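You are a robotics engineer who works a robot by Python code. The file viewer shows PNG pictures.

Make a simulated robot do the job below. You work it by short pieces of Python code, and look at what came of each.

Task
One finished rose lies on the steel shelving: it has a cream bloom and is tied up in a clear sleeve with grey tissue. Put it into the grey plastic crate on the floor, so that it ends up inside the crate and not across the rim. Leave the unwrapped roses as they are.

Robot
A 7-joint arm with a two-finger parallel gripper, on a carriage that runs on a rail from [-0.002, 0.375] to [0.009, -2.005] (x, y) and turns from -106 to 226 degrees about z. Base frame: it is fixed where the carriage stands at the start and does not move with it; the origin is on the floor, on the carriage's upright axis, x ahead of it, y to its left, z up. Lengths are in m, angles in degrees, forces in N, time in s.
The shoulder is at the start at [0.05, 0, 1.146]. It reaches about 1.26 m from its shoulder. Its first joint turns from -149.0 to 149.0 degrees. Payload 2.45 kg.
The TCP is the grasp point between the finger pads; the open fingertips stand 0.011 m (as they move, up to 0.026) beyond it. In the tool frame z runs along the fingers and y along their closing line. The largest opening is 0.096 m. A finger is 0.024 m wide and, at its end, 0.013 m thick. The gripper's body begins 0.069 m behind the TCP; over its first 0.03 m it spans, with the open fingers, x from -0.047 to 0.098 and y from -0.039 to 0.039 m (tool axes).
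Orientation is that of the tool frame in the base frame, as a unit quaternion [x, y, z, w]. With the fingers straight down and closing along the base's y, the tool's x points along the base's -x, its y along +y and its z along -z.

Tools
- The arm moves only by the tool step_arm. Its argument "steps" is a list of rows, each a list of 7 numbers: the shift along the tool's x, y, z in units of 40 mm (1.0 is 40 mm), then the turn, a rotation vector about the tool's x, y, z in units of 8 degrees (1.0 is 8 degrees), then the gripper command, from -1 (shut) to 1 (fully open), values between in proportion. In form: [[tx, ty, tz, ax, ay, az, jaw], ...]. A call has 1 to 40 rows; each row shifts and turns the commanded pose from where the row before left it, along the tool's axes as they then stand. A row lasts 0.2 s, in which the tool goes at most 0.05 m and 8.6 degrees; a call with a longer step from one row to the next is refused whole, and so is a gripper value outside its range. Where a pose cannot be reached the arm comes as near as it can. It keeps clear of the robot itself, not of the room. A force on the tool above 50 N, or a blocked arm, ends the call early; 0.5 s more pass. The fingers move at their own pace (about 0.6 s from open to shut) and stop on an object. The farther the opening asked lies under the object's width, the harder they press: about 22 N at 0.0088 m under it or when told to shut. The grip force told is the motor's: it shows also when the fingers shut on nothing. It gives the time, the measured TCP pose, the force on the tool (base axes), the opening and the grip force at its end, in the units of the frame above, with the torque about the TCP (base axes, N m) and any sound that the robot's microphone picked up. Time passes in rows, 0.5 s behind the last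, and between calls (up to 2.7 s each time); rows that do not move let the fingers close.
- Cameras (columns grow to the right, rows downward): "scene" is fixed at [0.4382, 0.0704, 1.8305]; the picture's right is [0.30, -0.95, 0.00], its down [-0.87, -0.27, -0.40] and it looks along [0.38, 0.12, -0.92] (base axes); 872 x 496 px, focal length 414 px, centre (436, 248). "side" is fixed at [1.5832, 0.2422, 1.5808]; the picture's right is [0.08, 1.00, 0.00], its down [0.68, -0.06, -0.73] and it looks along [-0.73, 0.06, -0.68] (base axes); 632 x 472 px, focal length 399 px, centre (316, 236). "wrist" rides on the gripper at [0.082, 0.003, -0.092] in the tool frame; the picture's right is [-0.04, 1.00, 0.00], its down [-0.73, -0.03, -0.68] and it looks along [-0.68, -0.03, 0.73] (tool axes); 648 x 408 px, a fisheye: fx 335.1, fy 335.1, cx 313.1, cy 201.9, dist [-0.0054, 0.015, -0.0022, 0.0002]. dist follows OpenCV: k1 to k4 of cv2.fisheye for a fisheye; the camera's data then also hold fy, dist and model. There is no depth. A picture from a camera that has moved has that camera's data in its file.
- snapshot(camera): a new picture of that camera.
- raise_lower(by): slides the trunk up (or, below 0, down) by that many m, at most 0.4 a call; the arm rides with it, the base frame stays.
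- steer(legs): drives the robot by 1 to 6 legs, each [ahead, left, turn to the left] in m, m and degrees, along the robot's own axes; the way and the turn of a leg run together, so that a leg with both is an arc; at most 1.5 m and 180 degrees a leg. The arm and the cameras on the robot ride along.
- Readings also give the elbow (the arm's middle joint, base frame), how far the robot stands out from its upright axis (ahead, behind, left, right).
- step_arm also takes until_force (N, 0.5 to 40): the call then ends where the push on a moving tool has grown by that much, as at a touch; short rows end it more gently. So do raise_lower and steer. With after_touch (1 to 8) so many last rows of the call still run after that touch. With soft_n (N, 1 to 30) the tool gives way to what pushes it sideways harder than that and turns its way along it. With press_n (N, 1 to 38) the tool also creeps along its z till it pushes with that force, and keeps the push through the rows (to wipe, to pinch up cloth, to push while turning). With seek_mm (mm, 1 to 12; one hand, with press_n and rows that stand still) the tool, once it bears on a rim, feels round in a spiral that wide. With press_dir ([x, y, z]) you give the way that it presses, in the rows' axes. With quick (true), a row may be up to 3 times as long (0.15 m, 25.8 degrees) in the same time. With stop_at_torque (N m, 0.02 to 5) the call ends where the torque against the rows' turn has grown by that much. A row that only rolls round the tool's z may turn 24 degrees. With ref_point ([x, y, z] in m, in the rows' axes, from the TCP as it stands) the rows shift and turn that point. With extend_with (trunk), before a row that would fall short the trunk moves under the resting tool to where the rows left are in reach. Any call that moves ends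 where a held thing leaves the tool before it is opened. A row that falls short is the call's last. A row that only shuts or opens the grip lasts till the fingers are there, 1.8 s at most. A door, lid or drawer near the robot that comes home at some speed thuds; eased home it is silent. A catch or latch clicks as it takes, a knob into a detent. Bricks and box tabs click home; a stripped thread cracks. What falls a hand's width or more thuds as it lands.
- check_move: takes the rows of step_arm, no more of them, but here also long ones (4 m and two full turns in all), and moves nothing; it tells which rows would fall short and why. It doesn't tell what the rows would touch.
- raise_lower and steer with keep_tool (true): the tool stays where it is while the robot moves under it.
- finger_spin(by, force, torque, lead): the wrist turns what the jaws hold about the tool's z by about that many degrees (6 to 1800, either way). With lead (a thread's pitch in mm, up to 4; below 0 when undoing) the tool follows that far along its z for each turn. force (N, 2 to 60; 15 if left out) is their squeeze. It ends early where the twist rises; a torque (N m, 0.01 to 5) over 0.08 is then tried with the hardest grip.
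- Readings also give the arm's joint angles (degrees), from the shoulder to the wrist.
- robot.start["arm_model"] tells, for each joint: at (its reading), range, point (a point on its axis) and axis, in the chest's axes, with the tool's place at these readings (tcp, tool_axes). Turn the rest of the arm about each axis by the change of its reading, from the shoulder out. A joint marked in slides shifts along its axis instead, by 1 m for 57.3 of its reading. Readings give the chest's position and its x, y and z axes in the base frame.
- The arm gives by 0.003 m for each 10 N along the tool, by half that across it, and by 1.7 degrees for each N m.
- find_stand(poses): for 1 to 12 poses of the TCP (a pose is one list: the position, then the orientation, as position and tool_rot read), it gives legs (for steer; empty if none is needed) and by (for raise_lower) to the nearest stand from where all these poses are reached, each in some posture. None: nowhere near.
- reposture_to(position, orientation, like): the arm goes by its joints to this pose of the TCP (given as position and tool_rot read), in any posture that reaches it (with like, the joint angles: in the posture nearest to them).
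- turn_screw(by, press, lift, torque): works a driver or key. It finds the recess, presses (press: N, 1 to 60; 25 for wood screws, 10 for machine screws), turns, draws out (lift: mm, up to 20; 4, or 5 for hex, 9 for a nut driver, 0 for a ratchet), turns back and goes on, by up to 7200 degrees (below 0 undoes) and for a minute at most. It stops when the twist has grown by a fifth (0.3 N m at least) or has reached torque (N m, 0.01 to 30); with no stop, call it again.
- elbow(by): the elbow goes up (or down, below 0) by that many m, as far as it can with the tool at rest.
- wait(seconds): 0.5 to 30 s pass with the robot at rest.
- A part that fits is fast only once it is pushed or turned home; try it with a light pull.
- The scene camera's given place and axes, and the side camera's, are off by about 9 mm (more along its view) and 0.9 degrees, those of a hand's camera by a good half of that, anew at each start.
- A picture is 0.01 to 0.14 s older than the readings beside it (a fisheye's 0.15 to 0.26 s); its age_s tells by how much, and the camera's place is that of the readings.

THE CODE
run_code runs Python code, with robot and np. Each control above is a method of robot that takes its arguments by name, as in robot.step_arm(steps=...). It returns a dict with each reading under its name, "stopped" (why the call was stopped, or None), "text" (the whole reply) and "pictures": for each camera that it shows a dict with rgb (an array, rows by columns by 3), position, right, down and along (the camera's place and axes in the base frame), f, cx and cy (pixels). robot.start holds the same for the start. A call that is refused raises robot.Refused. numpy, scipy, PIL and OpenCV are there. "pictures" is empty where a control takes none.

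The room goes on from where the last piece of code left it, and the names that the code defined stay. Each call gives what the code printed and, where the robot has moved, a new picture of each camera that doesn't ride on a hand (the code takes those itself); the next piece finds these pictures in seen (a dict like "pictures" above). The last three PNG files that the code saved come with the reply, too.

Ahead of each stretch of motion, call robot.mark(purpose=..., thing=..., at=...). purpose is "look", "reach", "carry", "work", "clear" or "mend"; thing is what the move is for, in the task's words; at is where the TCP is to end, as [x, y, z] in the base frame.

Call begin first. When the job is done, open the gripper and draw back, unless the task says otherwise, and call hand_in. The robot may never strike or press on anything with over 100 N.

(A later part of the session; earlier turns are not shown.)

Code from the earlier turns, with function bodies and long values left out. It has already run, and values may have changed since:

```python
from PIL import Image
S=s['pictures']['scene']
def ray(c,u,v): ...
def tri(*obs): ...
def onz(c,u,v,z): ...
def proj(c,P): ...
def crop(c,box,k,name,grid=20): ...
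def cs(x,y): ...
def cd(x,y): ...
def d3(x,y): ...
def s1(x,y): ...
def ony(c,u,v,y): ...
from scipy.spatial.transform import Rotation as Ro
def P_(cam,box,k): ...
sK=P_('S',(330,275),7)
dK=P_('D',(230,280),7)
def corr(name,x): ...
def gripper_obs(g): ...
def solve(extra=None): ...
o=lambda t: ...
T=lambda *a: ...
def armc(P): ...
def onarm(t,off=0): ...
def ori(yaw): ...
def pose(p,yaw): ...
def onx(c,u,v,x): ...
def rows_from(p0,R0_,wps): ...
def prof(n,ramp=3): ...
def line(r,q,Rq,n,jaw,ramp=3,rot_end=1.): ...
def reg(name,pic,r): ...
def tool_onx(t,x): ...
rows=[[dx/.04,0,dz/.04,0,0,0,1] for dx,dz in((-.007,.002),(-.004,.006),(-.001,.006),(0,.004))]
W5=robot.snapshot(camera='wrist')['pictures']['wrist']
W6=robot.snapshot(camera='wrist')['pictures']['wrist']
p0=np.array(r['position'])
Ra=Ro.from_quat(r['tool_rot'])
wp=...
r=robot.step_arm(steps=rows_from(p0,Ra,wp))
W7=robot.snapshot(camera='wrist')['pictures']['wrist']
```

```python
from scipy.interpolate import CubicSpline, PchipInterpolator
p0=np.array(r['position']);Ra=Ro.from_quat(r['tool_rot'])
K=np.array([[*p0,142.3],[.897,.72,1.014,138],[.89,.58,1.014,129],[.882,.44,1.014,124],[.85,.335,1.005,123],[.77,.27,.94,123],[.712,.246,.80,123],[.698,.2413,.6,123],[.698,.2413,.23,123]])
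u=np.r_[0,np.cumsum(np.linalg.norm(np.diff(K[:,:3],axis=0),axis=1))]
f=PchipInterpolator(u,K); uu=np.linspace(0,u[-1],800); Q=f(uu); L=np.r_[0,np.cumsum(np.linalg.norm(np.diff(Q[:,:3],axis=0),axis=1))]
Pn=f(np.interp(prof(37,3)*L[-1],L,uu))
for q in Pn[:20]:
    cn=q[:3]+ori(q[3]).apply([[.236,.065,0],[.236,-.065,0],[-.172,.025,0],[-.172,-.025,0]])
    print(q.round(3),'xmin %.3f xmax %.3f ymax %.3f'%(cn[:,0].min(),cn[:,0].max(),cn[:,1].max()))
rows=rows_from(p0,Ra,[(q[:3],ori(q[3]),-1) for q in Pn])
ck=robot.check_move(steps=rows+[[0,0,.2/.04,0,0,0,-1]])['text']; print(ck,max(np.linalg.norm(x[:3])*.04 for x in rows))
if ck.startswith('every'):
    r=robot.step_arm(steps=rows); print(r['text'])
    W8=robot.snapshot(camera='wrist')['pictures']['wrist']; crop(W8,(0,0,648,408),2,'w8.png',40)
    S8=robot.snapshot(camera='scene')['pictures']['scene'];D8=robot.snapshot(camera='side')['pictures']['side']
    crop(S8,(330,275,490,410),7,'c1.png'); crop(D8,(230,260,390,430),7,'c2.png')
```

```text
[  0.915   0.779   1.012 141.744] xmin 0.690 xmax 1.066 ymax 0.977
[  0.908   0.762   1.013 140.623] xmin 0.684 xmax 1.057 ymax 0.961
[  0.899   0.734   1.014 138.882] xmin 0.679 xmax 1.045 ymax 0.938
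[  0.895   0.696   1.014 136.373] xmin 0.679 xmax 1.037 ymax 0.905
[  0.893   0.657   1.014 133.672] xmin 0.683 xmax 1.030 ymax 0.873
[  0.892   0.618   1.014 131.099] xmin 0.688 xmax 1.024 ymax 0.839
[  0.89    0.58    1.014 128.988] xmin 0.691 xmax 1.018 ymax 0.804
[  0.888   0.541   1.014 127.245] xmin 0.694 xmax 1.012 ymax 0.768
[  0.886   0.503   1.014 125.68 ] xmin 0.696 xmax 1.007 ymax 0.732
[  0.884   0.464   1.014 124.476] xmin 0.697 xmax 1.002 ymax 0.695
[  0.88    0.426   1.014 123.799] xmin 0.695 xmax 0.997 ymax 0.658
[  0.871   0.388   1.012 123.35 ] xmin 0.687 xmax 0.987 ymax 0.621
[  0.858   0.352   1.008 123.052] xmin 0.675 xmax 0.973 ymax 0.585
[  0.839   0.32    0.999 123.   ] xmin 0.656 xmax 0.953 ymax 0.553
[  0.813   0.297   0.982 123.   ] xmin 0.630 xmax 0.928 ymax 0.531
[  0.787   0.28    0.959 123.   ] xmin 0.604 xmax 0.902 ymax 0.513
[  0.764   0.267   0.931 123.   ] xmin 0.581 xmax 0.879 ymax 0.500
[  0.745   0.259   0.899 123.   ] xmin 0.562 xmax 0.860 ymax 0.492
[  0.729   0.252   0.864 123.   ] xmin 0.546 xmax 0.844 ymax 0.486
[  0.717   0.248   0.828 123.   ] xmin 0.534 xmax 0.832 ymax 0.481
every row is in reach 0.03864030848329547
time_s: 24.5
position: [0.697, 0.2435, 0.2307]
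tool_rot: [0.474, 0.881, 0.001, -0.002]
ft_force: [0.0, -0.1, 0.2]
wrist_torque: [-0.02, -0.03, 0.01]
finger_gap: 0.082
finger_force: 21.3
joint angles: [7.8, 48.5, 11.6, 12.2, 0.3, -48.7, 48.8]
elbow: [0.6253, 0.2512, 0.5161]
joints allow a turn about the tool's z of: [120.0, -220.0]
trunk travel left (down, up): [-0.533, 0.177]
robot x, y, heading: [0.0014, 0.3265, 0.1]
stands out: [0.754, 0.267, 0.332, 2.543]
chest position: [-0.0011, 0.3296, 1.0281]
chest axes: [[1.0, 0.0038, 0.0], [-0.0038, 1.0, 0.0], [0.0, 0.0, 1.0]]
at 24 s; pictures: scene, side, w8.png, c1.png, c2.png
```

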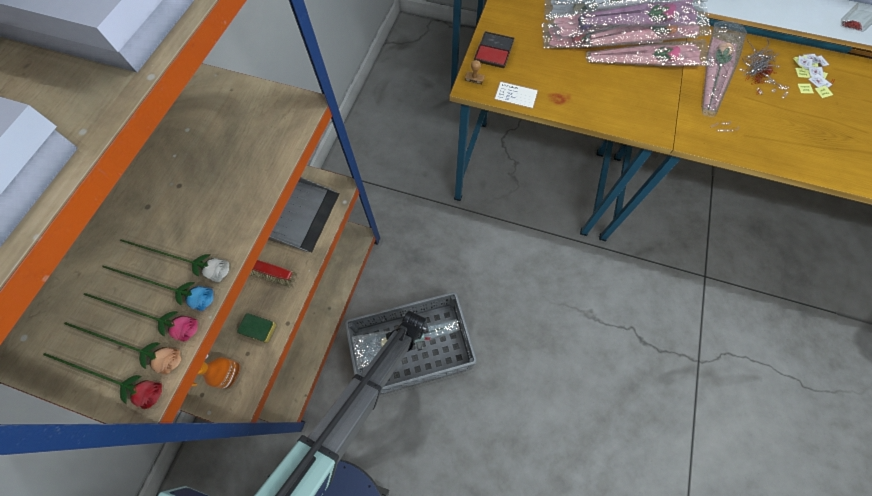

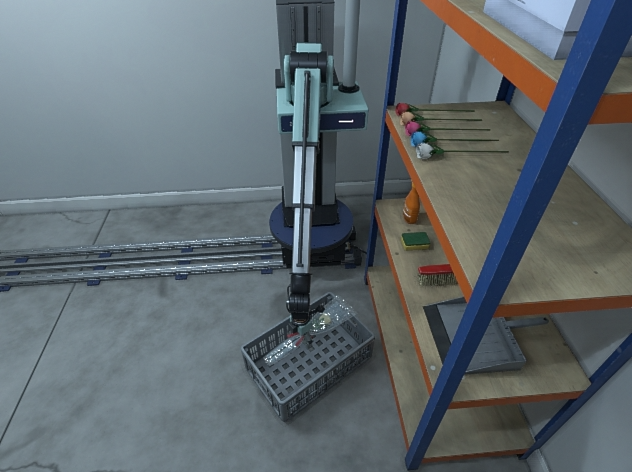

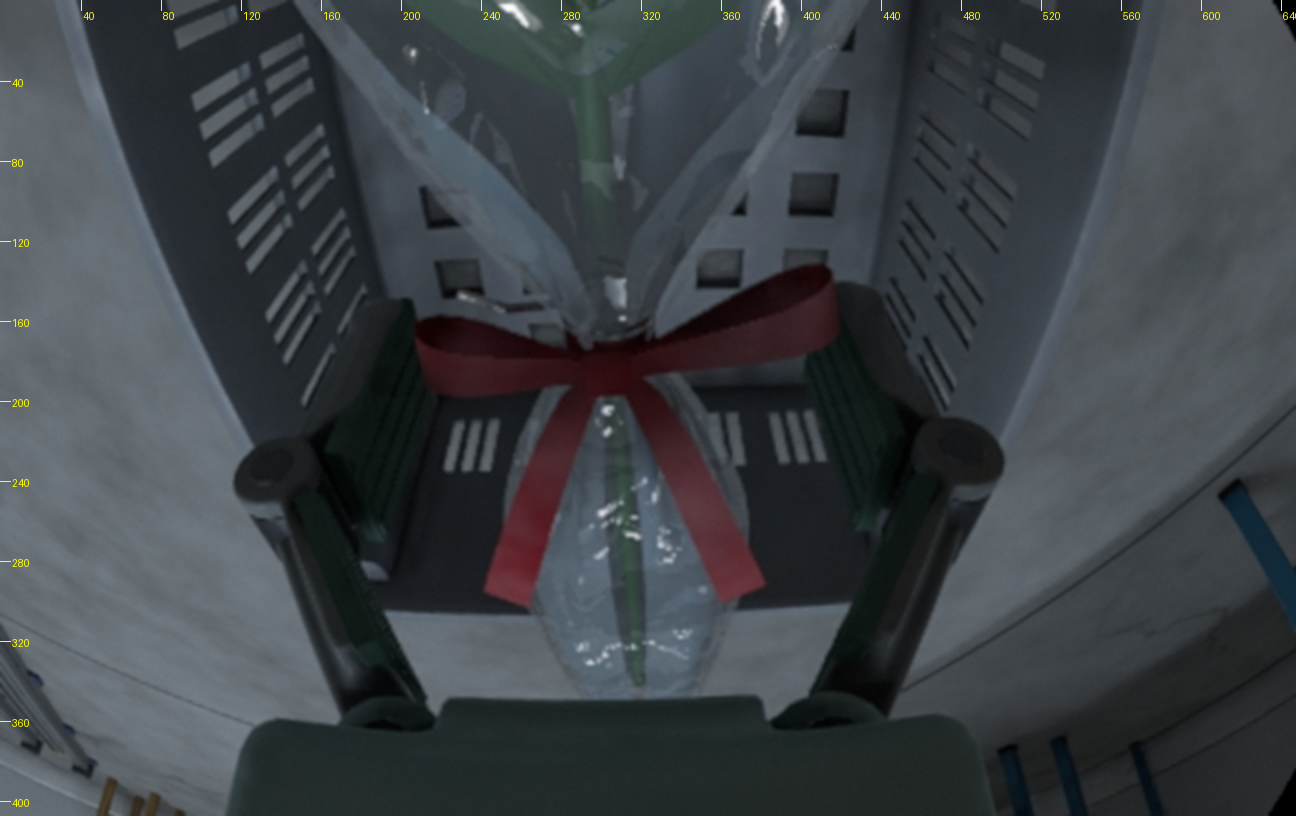

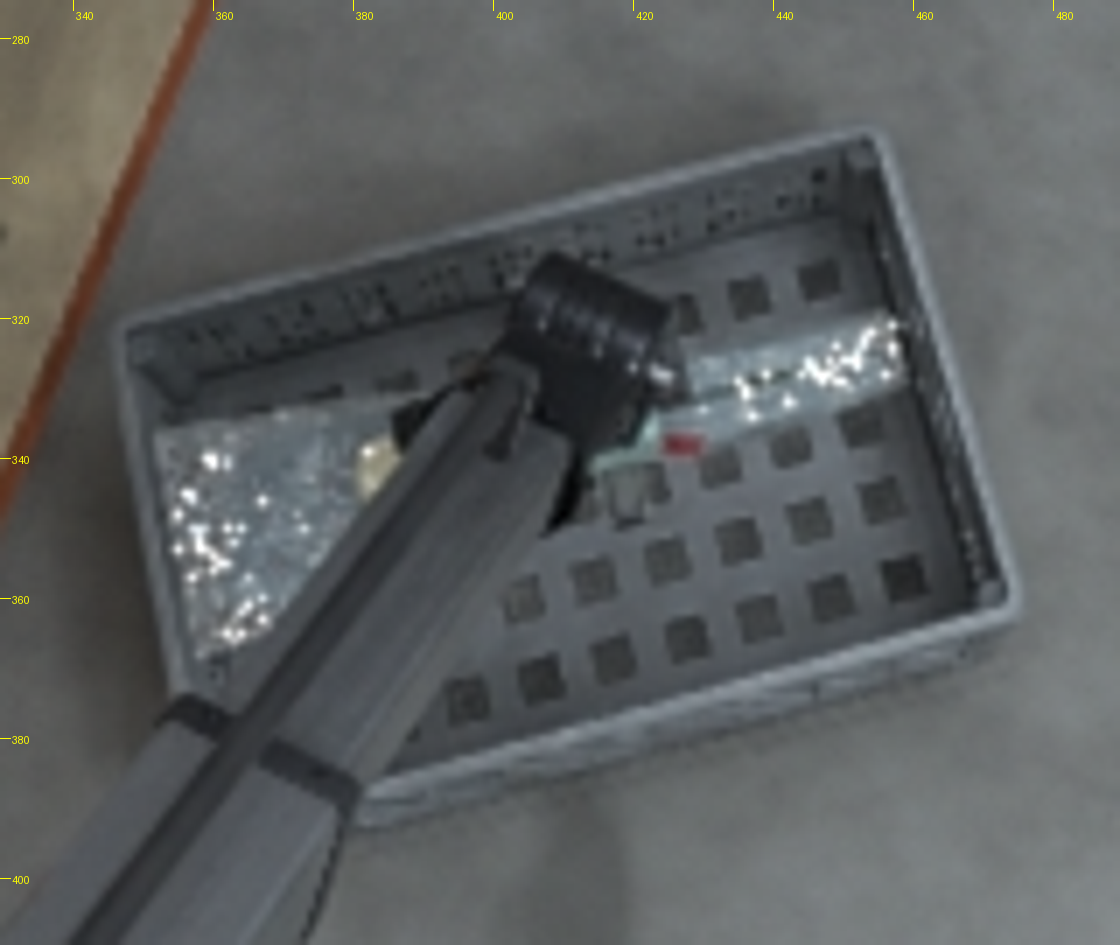

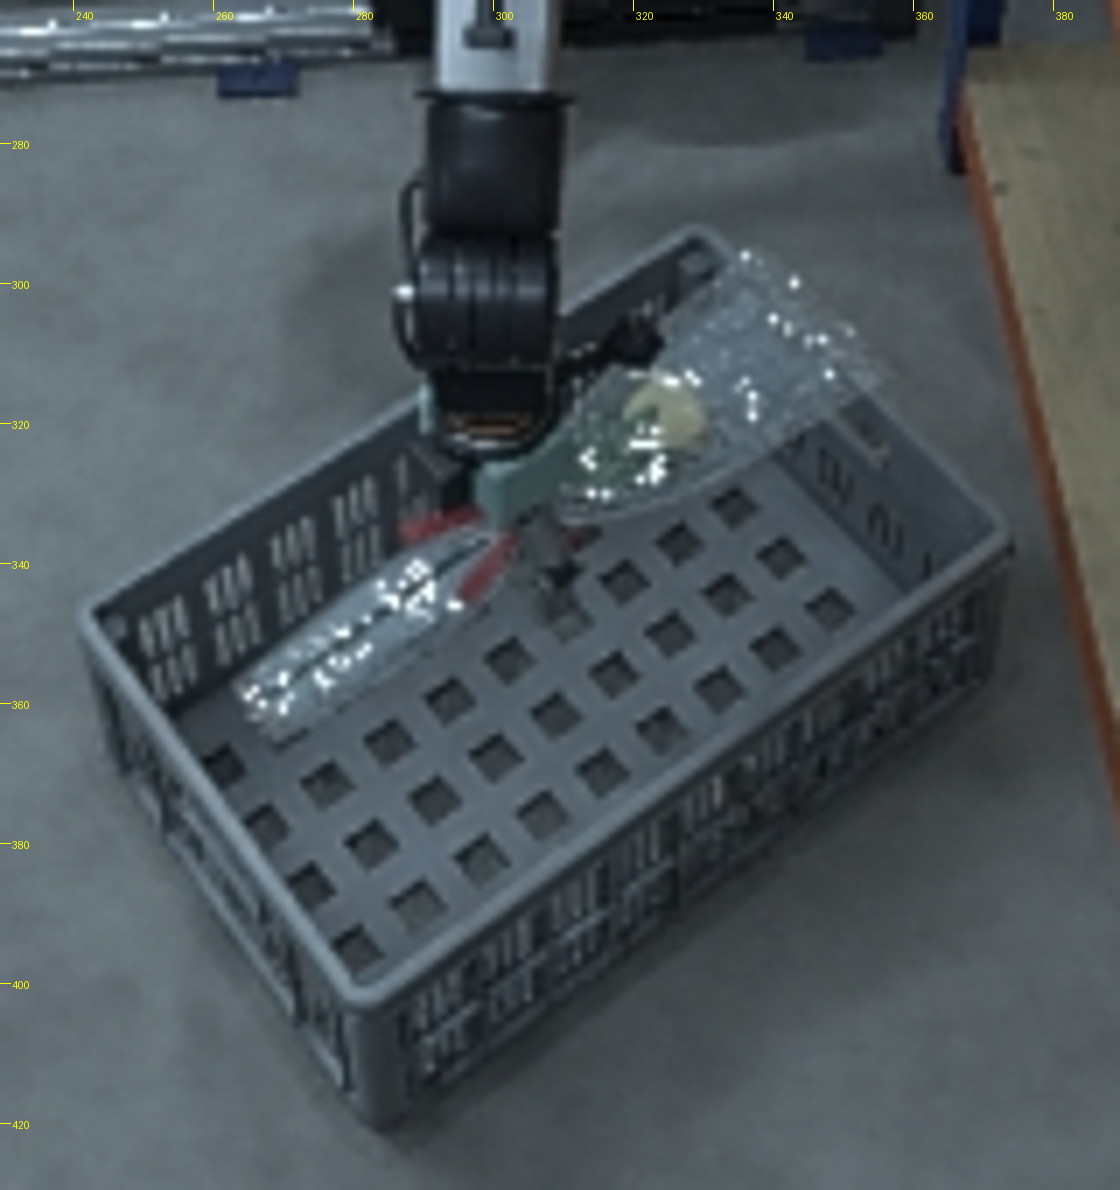

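```python
w8=reg('W8',W8,r); dK2=P_('D',(230,260),7)
cc=np.array([0.680,0.269,0]); e1=np.array([np.cos(np.radians(122.9)),np.sin(np.radians(122.9)),0]); e2=np.array([-e1[1],e1[0],0])
cf=lambda P:np.round([(P-cc)@e1,(P-cc)@e2,P[2]],4)
print('tcp',cf(np.array(r['position'])))
print('head',cf(T(sK(155,430),dK2(890,378))[0]),cf(T(sK(197,660),dK2(748,247))[0]),[cf(onz(*o(t),.233)) for t in (sK(155,430),sK(197,660),dK2(890,378),dK2(748,247))])
print('tail',cf(T(sK(893,310),dK2(272,745))[0]),cf(T(sK(912,385),dK2(232,682))[0]),[cf(onz(*o(t),.217)) for t in (sK(893,310),sK(912,385),dK2(272,745),dK2(232,682))])
print('inner rim S head',[cf(onz(*o(t),.155)) for t in (sK(143,400),sK(200,700))],'tail',[cf(onz(*o(t),.155)) for t in (sK(890,210),sK(985,550))])
print('rim D head',[cf(onz(*o(t),.155)) for t in (dK(850,245),dK(850,228))],'tail',[cf(onz(*o(t),.155)) for t in (dK(230,665),dK(218,678))])
print('floor edge',[cf(onz(*o(t),.005)) for t in (sK(220,560),sK(915,420),dK(820,365))])
print('wrist: tail wall top',[cf(onz(*o(t),.155)) for t in (w8(400,612),w8(830,604))],'bottom',[cf(onz(*o(t),.005)) for t in (w8(480,397),w8(760,386))])
print('wrist sides',[cf(onz(*o(t),.005)) for t in (w8(345,170),w8(898,150))])
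for nm,(a,b) in {'hole':(w8(813,194),sK(749,298))}.items(): print(nm,cf(onz(*o(a),.005)),cf(onz(*o(b),.005)),cf(onz(*o(w8(821,113)),.005)),cf(onz(*o(w8(719,268)),.005)),cf(onz(*o(sK(769,370)),.005)))
```

```text
tcp [-0.0306 -0.0004  0.2307]
head [ 0.206  -0.0601  0.2352] [0.2054 0.0657 0.2336] [array([ 0.2069, -0.0609,  0.233 ]), array([0.2075, 0.0644, 0.233 ]), array([ 0.2066, -0.0588,  0.233 ]), array([0.2035, 0.0667, 0.233 ])]
tail [-0.2017 -0.0241  0.2162] [-0.1995  0.0194  0.2186] [array([-0.2024, -0.0236,  0.217 ]), array([-0.2009,  0.0196,  0.217 ]), array([-0.201 , -0.0249,  0.217 ]), array([-0.1979,  0.0196,  0.217 ])]
inner rim S head [array([ 0.2223, -0.0981,  0.155 ]), array([0.2218, 0.0737, 0.155 ])] tail [array([-0.2237, -0.0943,  0.155 ]), array([-0.221 ,  0.1083,  0.155 ])]
rim D head [array([ 0.2254, -0.0082,  0.155 ]), array([0.2339, 0.0014, 0.155 ])] tail [array([-0.224 , -0.0085,  0.155 ]), array([-0.2332, -0.0109,  0.155 ])]
floor edge [array([ 0.2175, -0.026 ,  0.005 ]), array([-0.2185,  0.0023,  0.005 ]), array([0.2247, 0.0091, 0.005 ])]
wrist: tail wall top [array([-0.2504,  0.1223,  0.155 ]), array([-0.248 , -0.1021,  0.155 ])] bottom [array([-0.2333,  0.0967,  0.005 ]), array([-0.2298, -0.0836,  0.005 ])]
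wrist sides [array([-0.0701,  0.1457,  0.005 ]), array([-0.0683, -0.1445,  0.005 ])]
hole [-0.0962 -0.1006  0.005 ] [-0.1383 -0.0992  0.005 ] [-0.0507 -0.1001  0.005 ] [-0.1423 -0.0523  0.005 ] [-0.1386 -0.0516  0.005 ]
at 24 s; pictures: none, as the robot has not moved
```

```python
tg=np.array(r['position'])-0.002*e1; tg[2]=0.048
robot.mark(purpose='carry',thing='finished rose onto the floor of the grey crate',at=[float(tg[0]),float(tg[1]),0.03])
r=robot.step_arm(steps=line(r,tg,ori(123.2),9,-1,ramp=2)); print(r['text'])
if not r['stopped'] and abs(r['ft_force'][2])<2.5:
    r=robot.step_arm(steps=[[0,0,.007/.04,0,0,0,-1]]*4,until_force=3); print(r['text'])
W9=robot.snapshot(camera='wrist')['pictures']['wrist']; crop(W9,(0,0,648,408),2,'w9.png',40)
S9=robot.snapshot(camera='scene')['pictures']['scene'];D9=robot.snapshot(camera='side')['pictures']['side']
crop(S9,(330,275,490,410),7,'c1.png'); crop(D9,(230,260,390,430),7,'c2.png')
```

```text
time_s: 26.6
position: [0.6976, 0.2387, 0.0479]
tool_rot: [0.477, 0.879, 0.001, -0.002]
ft_force: [-1.1, 0.0, -0.5]
wrist_torque: [0.0, -0.05, 0.0]
finger_gap: 0.082
finger_force: 22.1
joint angles: [8.1, 40.8, 15.4, 15.9, 0.3, -41.0, 49.0]
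elbow: [0.6346, 0.2484, 0.3388]
joints allow a turn about the tool's z of: [120.0, -220.0]
trunk travel left (down, up): [-0.533, 0.177]
robot x, y, heading: [0.0014, 0.3265, 0.1]
stands out: [0.755, 0.267, 0.332, 2.543]
chest position: [-0.0011, 0.3296, 1.0281]
chest axes: [[1.0, 0.0038, 0.0], [-0.0038, 1.0, 0.0], [0.0, 0.0, 1.0]]
time_s: 28.3
position: [0.6995, 0.2401, 0.0289]
tool_rot: [0.477, 0.879, 0.001, -0.002]
ft_force: [-0.7, -0.7, 0.8]
wrist_torque: [0.0, -0.06, -0.05]
finger_gap: 0.082
finger_force: 21.5
joint angles: [8.1, 40.1, 15.8, 16.4, 0.3, -40.2, 49.0]
elbow: [0.6368, 0.2476, 0.3211]
joints allow a turn about the tool's z of: [120.0, -220.0]
trunk travel left (down, up): [-0.533, 0.177]
robot x, y, heading: [0.0014, 0.3265, 0.1]
stands out: [0.756, 0.267, 0.332, 2.543]
chest position: [-0.0012, 0.3296, 1.028]
chest axes: [[1.0, 0.0038, 0.0001], [-0.0038, 1.0, 0.0], [-0.0001, 0.0, 1.0]]
stopped in row 4: the force on the tool changed by as much as was asked; the commanded pose now lies on the row's line, as far along as the tool got
at 28 s; pictures: scene, side, w9.png, c1.png, c2.png
```

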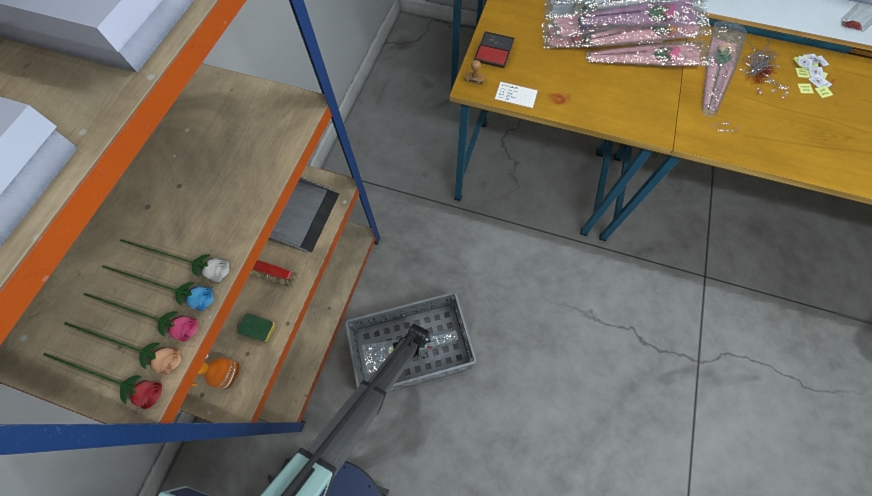

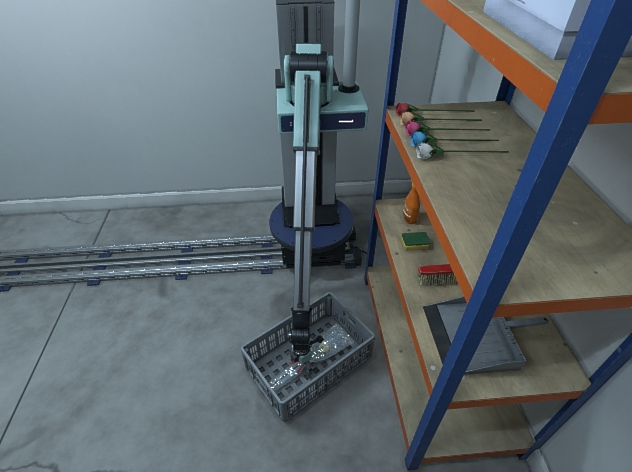

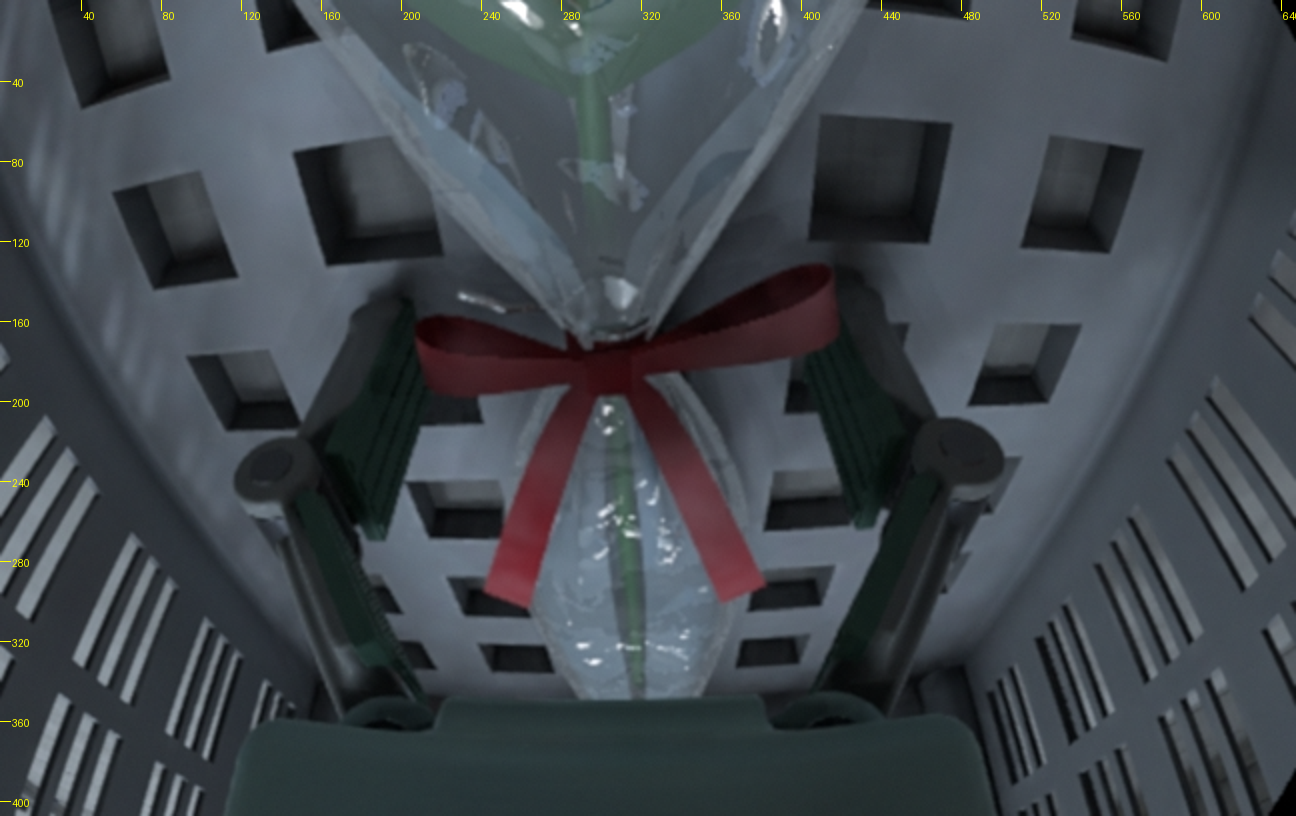

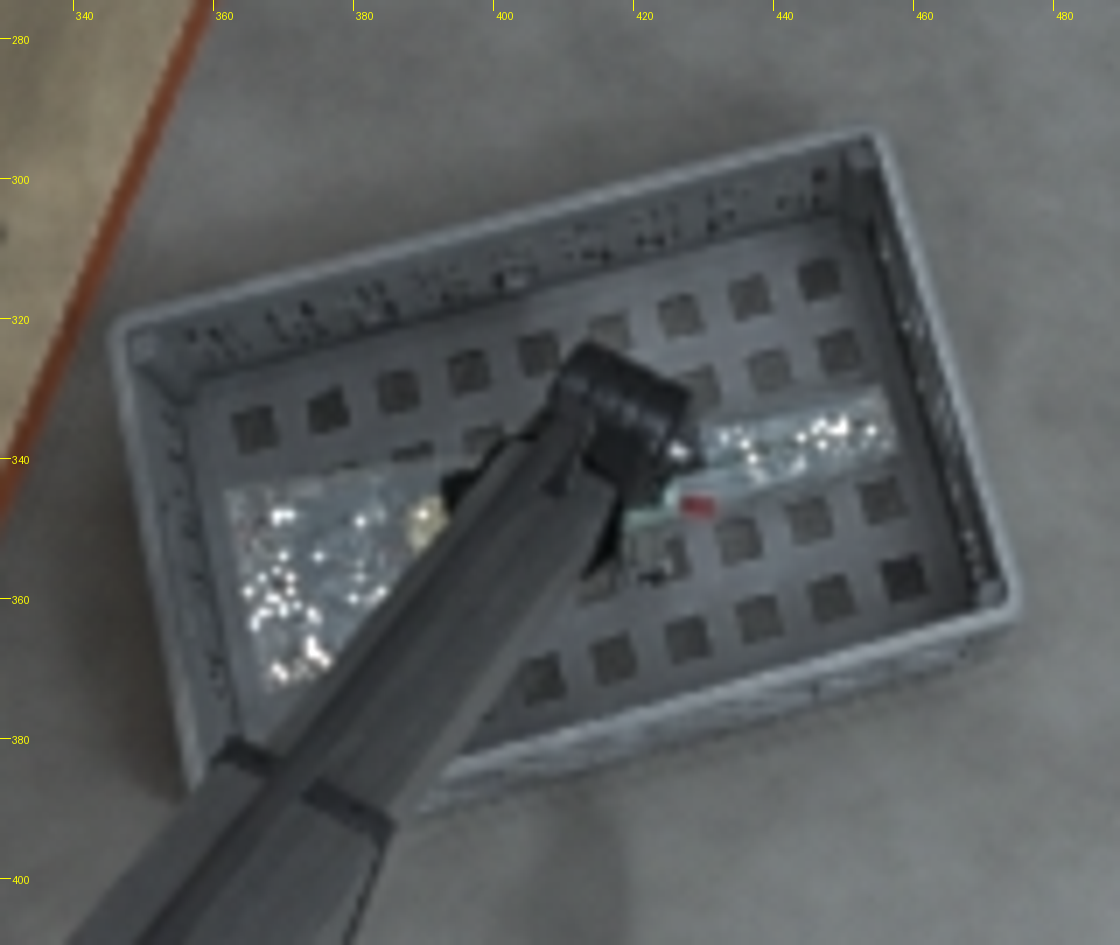

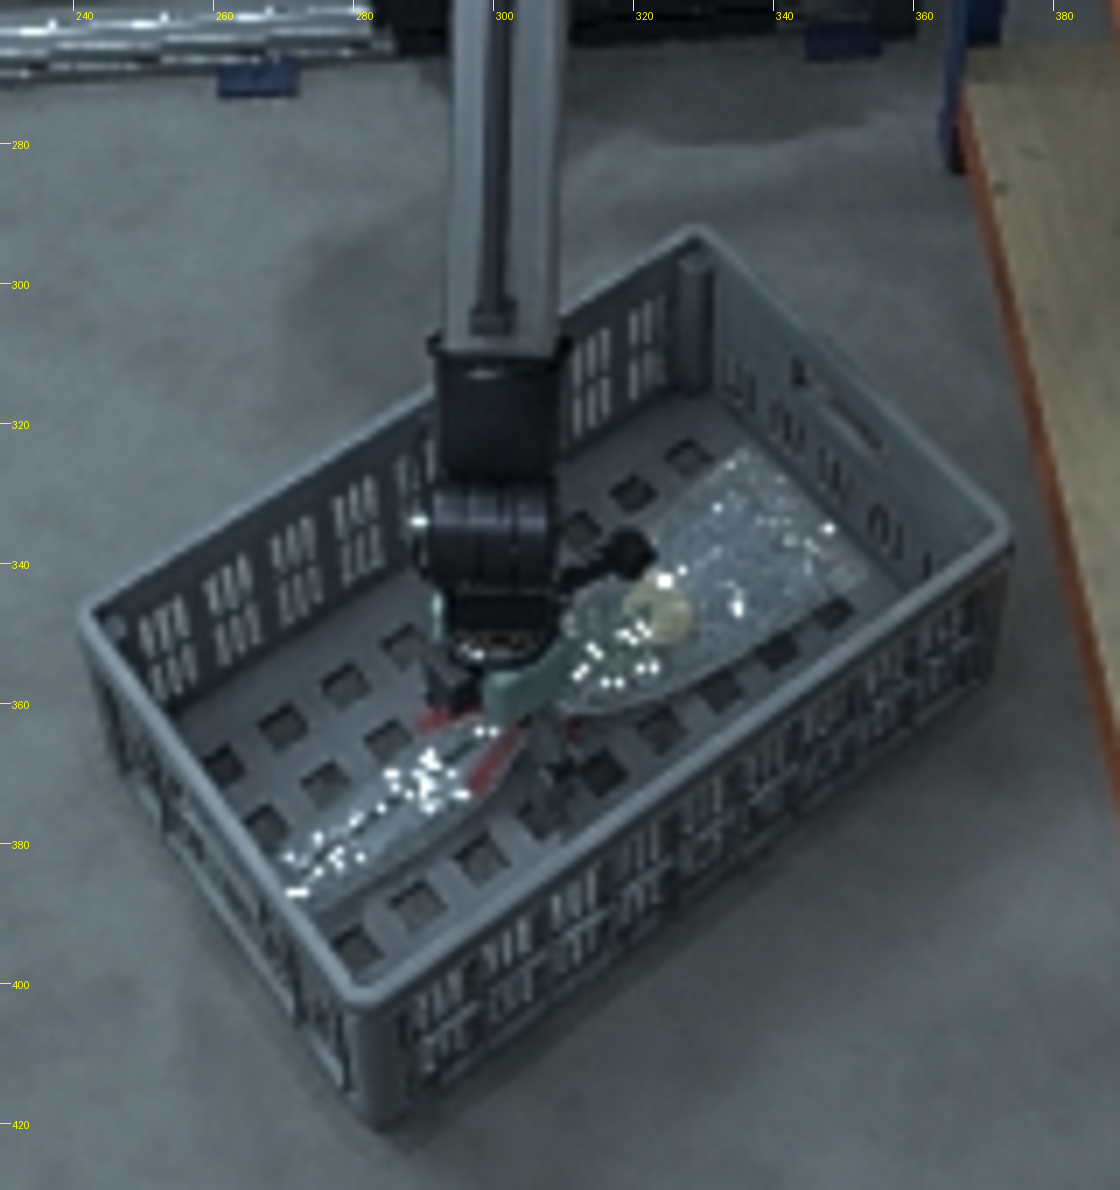

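```python
p0=np.array(r['position']); tg=[float(p0[0]),float(p0[1]),0.42]
robot.mark(purpose='clear',thing='finished rose in the grey crate',at=tg)
rows=[[0,0,0,0,0,0,1]]+line(r,tg,Ro.from_quat(r['tool_rot']),13,1,ramp=4)
r=robot.step_arm(steps=rows); print(r['text'])
Wa=robot.snapshot(camera='wrist')['pictures']['wrist']; crop(Wa,(0,0,648,408),2,'wa.png',40)
Sa=robot.snapshot(camera='scene')['pictures']['scene'];Da=robot.snapshot(camera='side')['pictures']['side']
crop(Da,(230,260,390,430),7,'c2.png')
a=np.hstack([S['rgb'][40:440,0:490],Sa['rgb'][40:440,0:490]]); Image.fromarray(a).resize((1568,640),Image.BICUBIC).save('cmp.png')
```

```text
time_s: 32.0
position: [0.6981, 0.242, 0.42]
tool_rot: [0.477, 0.879, 0.001, -0.002]
ft_force: [-0.7, 0.7, 0.3]
wrist_torque: [-0.01, 0.01, 0.0]
finger_gap: 0.0956
finger_force: 0.1
joint angles: [7.8, 59.2, 8.4, 8.9, 0.2, -59.4, 49.4]
elbow: [0.6142, 0.2518, 0.6905]
joints allow a turn about the tool's z of: [120.0, -220.0]
trunk travel left (down, up): [-0.533, 0.177]
robot x, y, heading: [0.0014, 0.3265, 0.1]
stands out: [0.76, 0.267, 0.332, 2.543]
chest position: [-0.0011, 0.3296, 1.0281]
chest axes: [[1.0, 0.0038, 0.0], [-0.0038, 1.0, 0.0], [0.0, 0.0, 1.0]]
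at 32 s; pictures: scene, side, wa.png, c2.png, cmp.png
```

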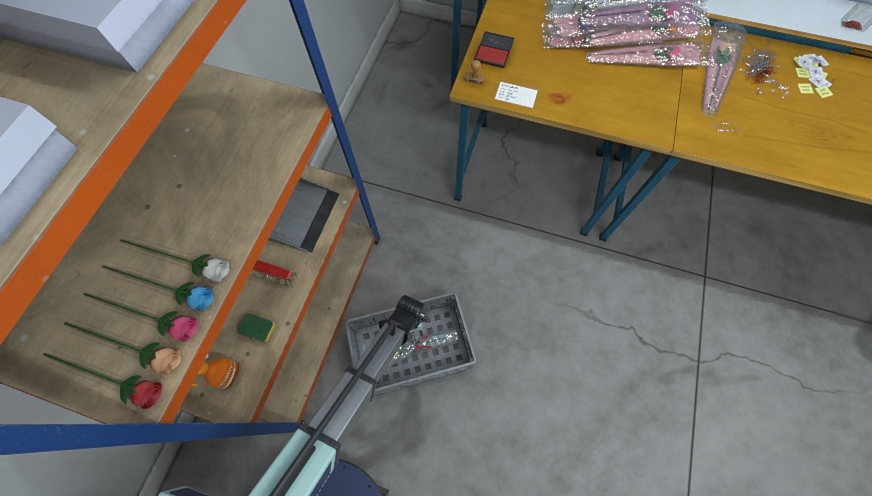

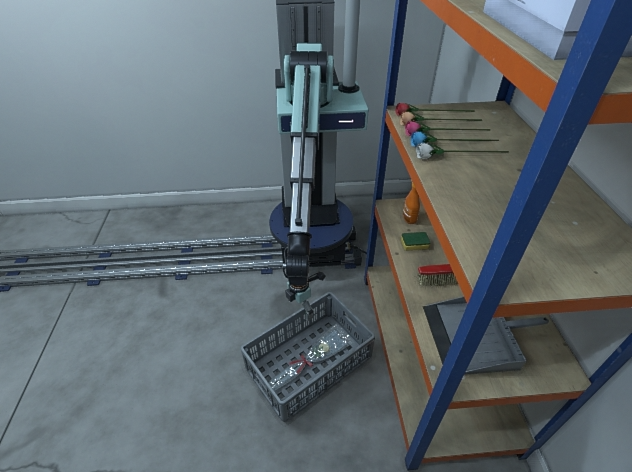

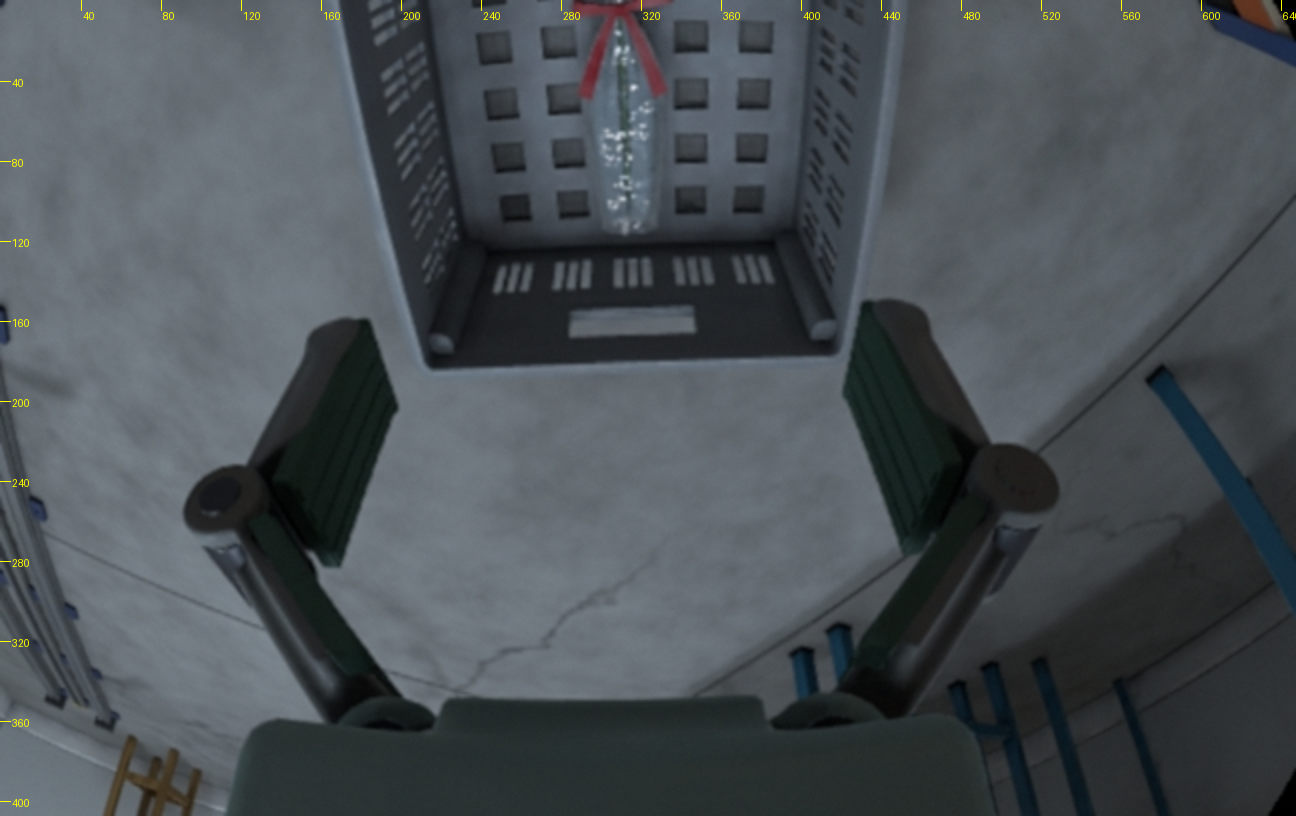

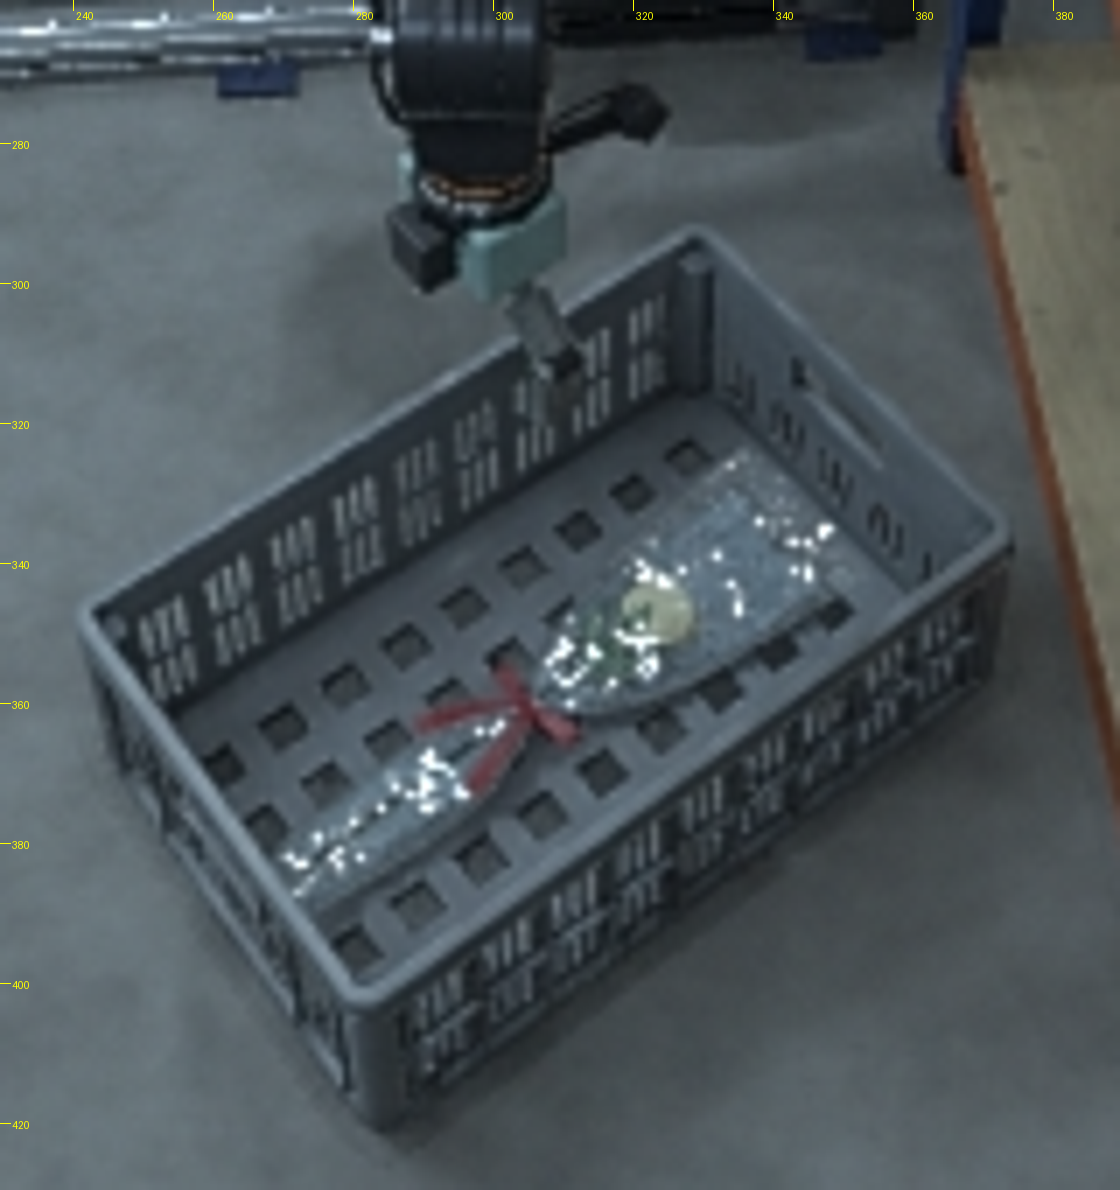

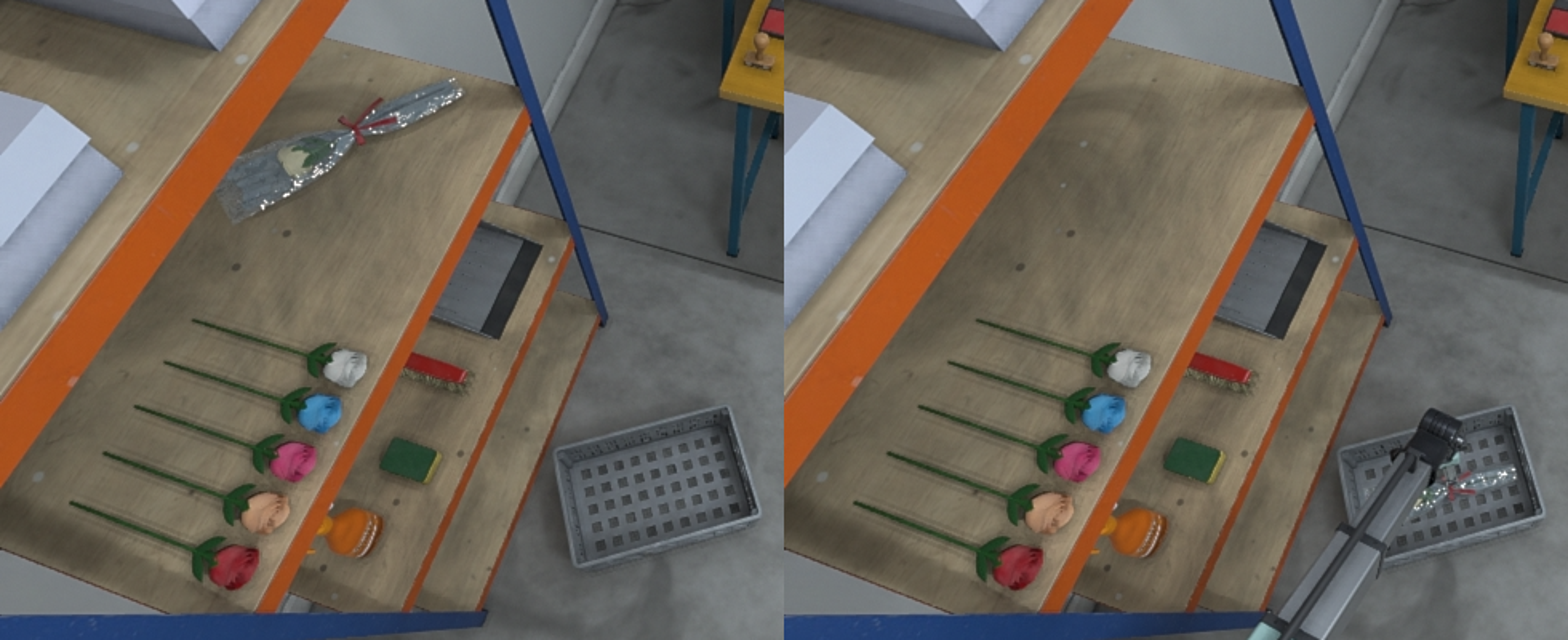

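Request:
hand_in()

```text
Handed in.
```

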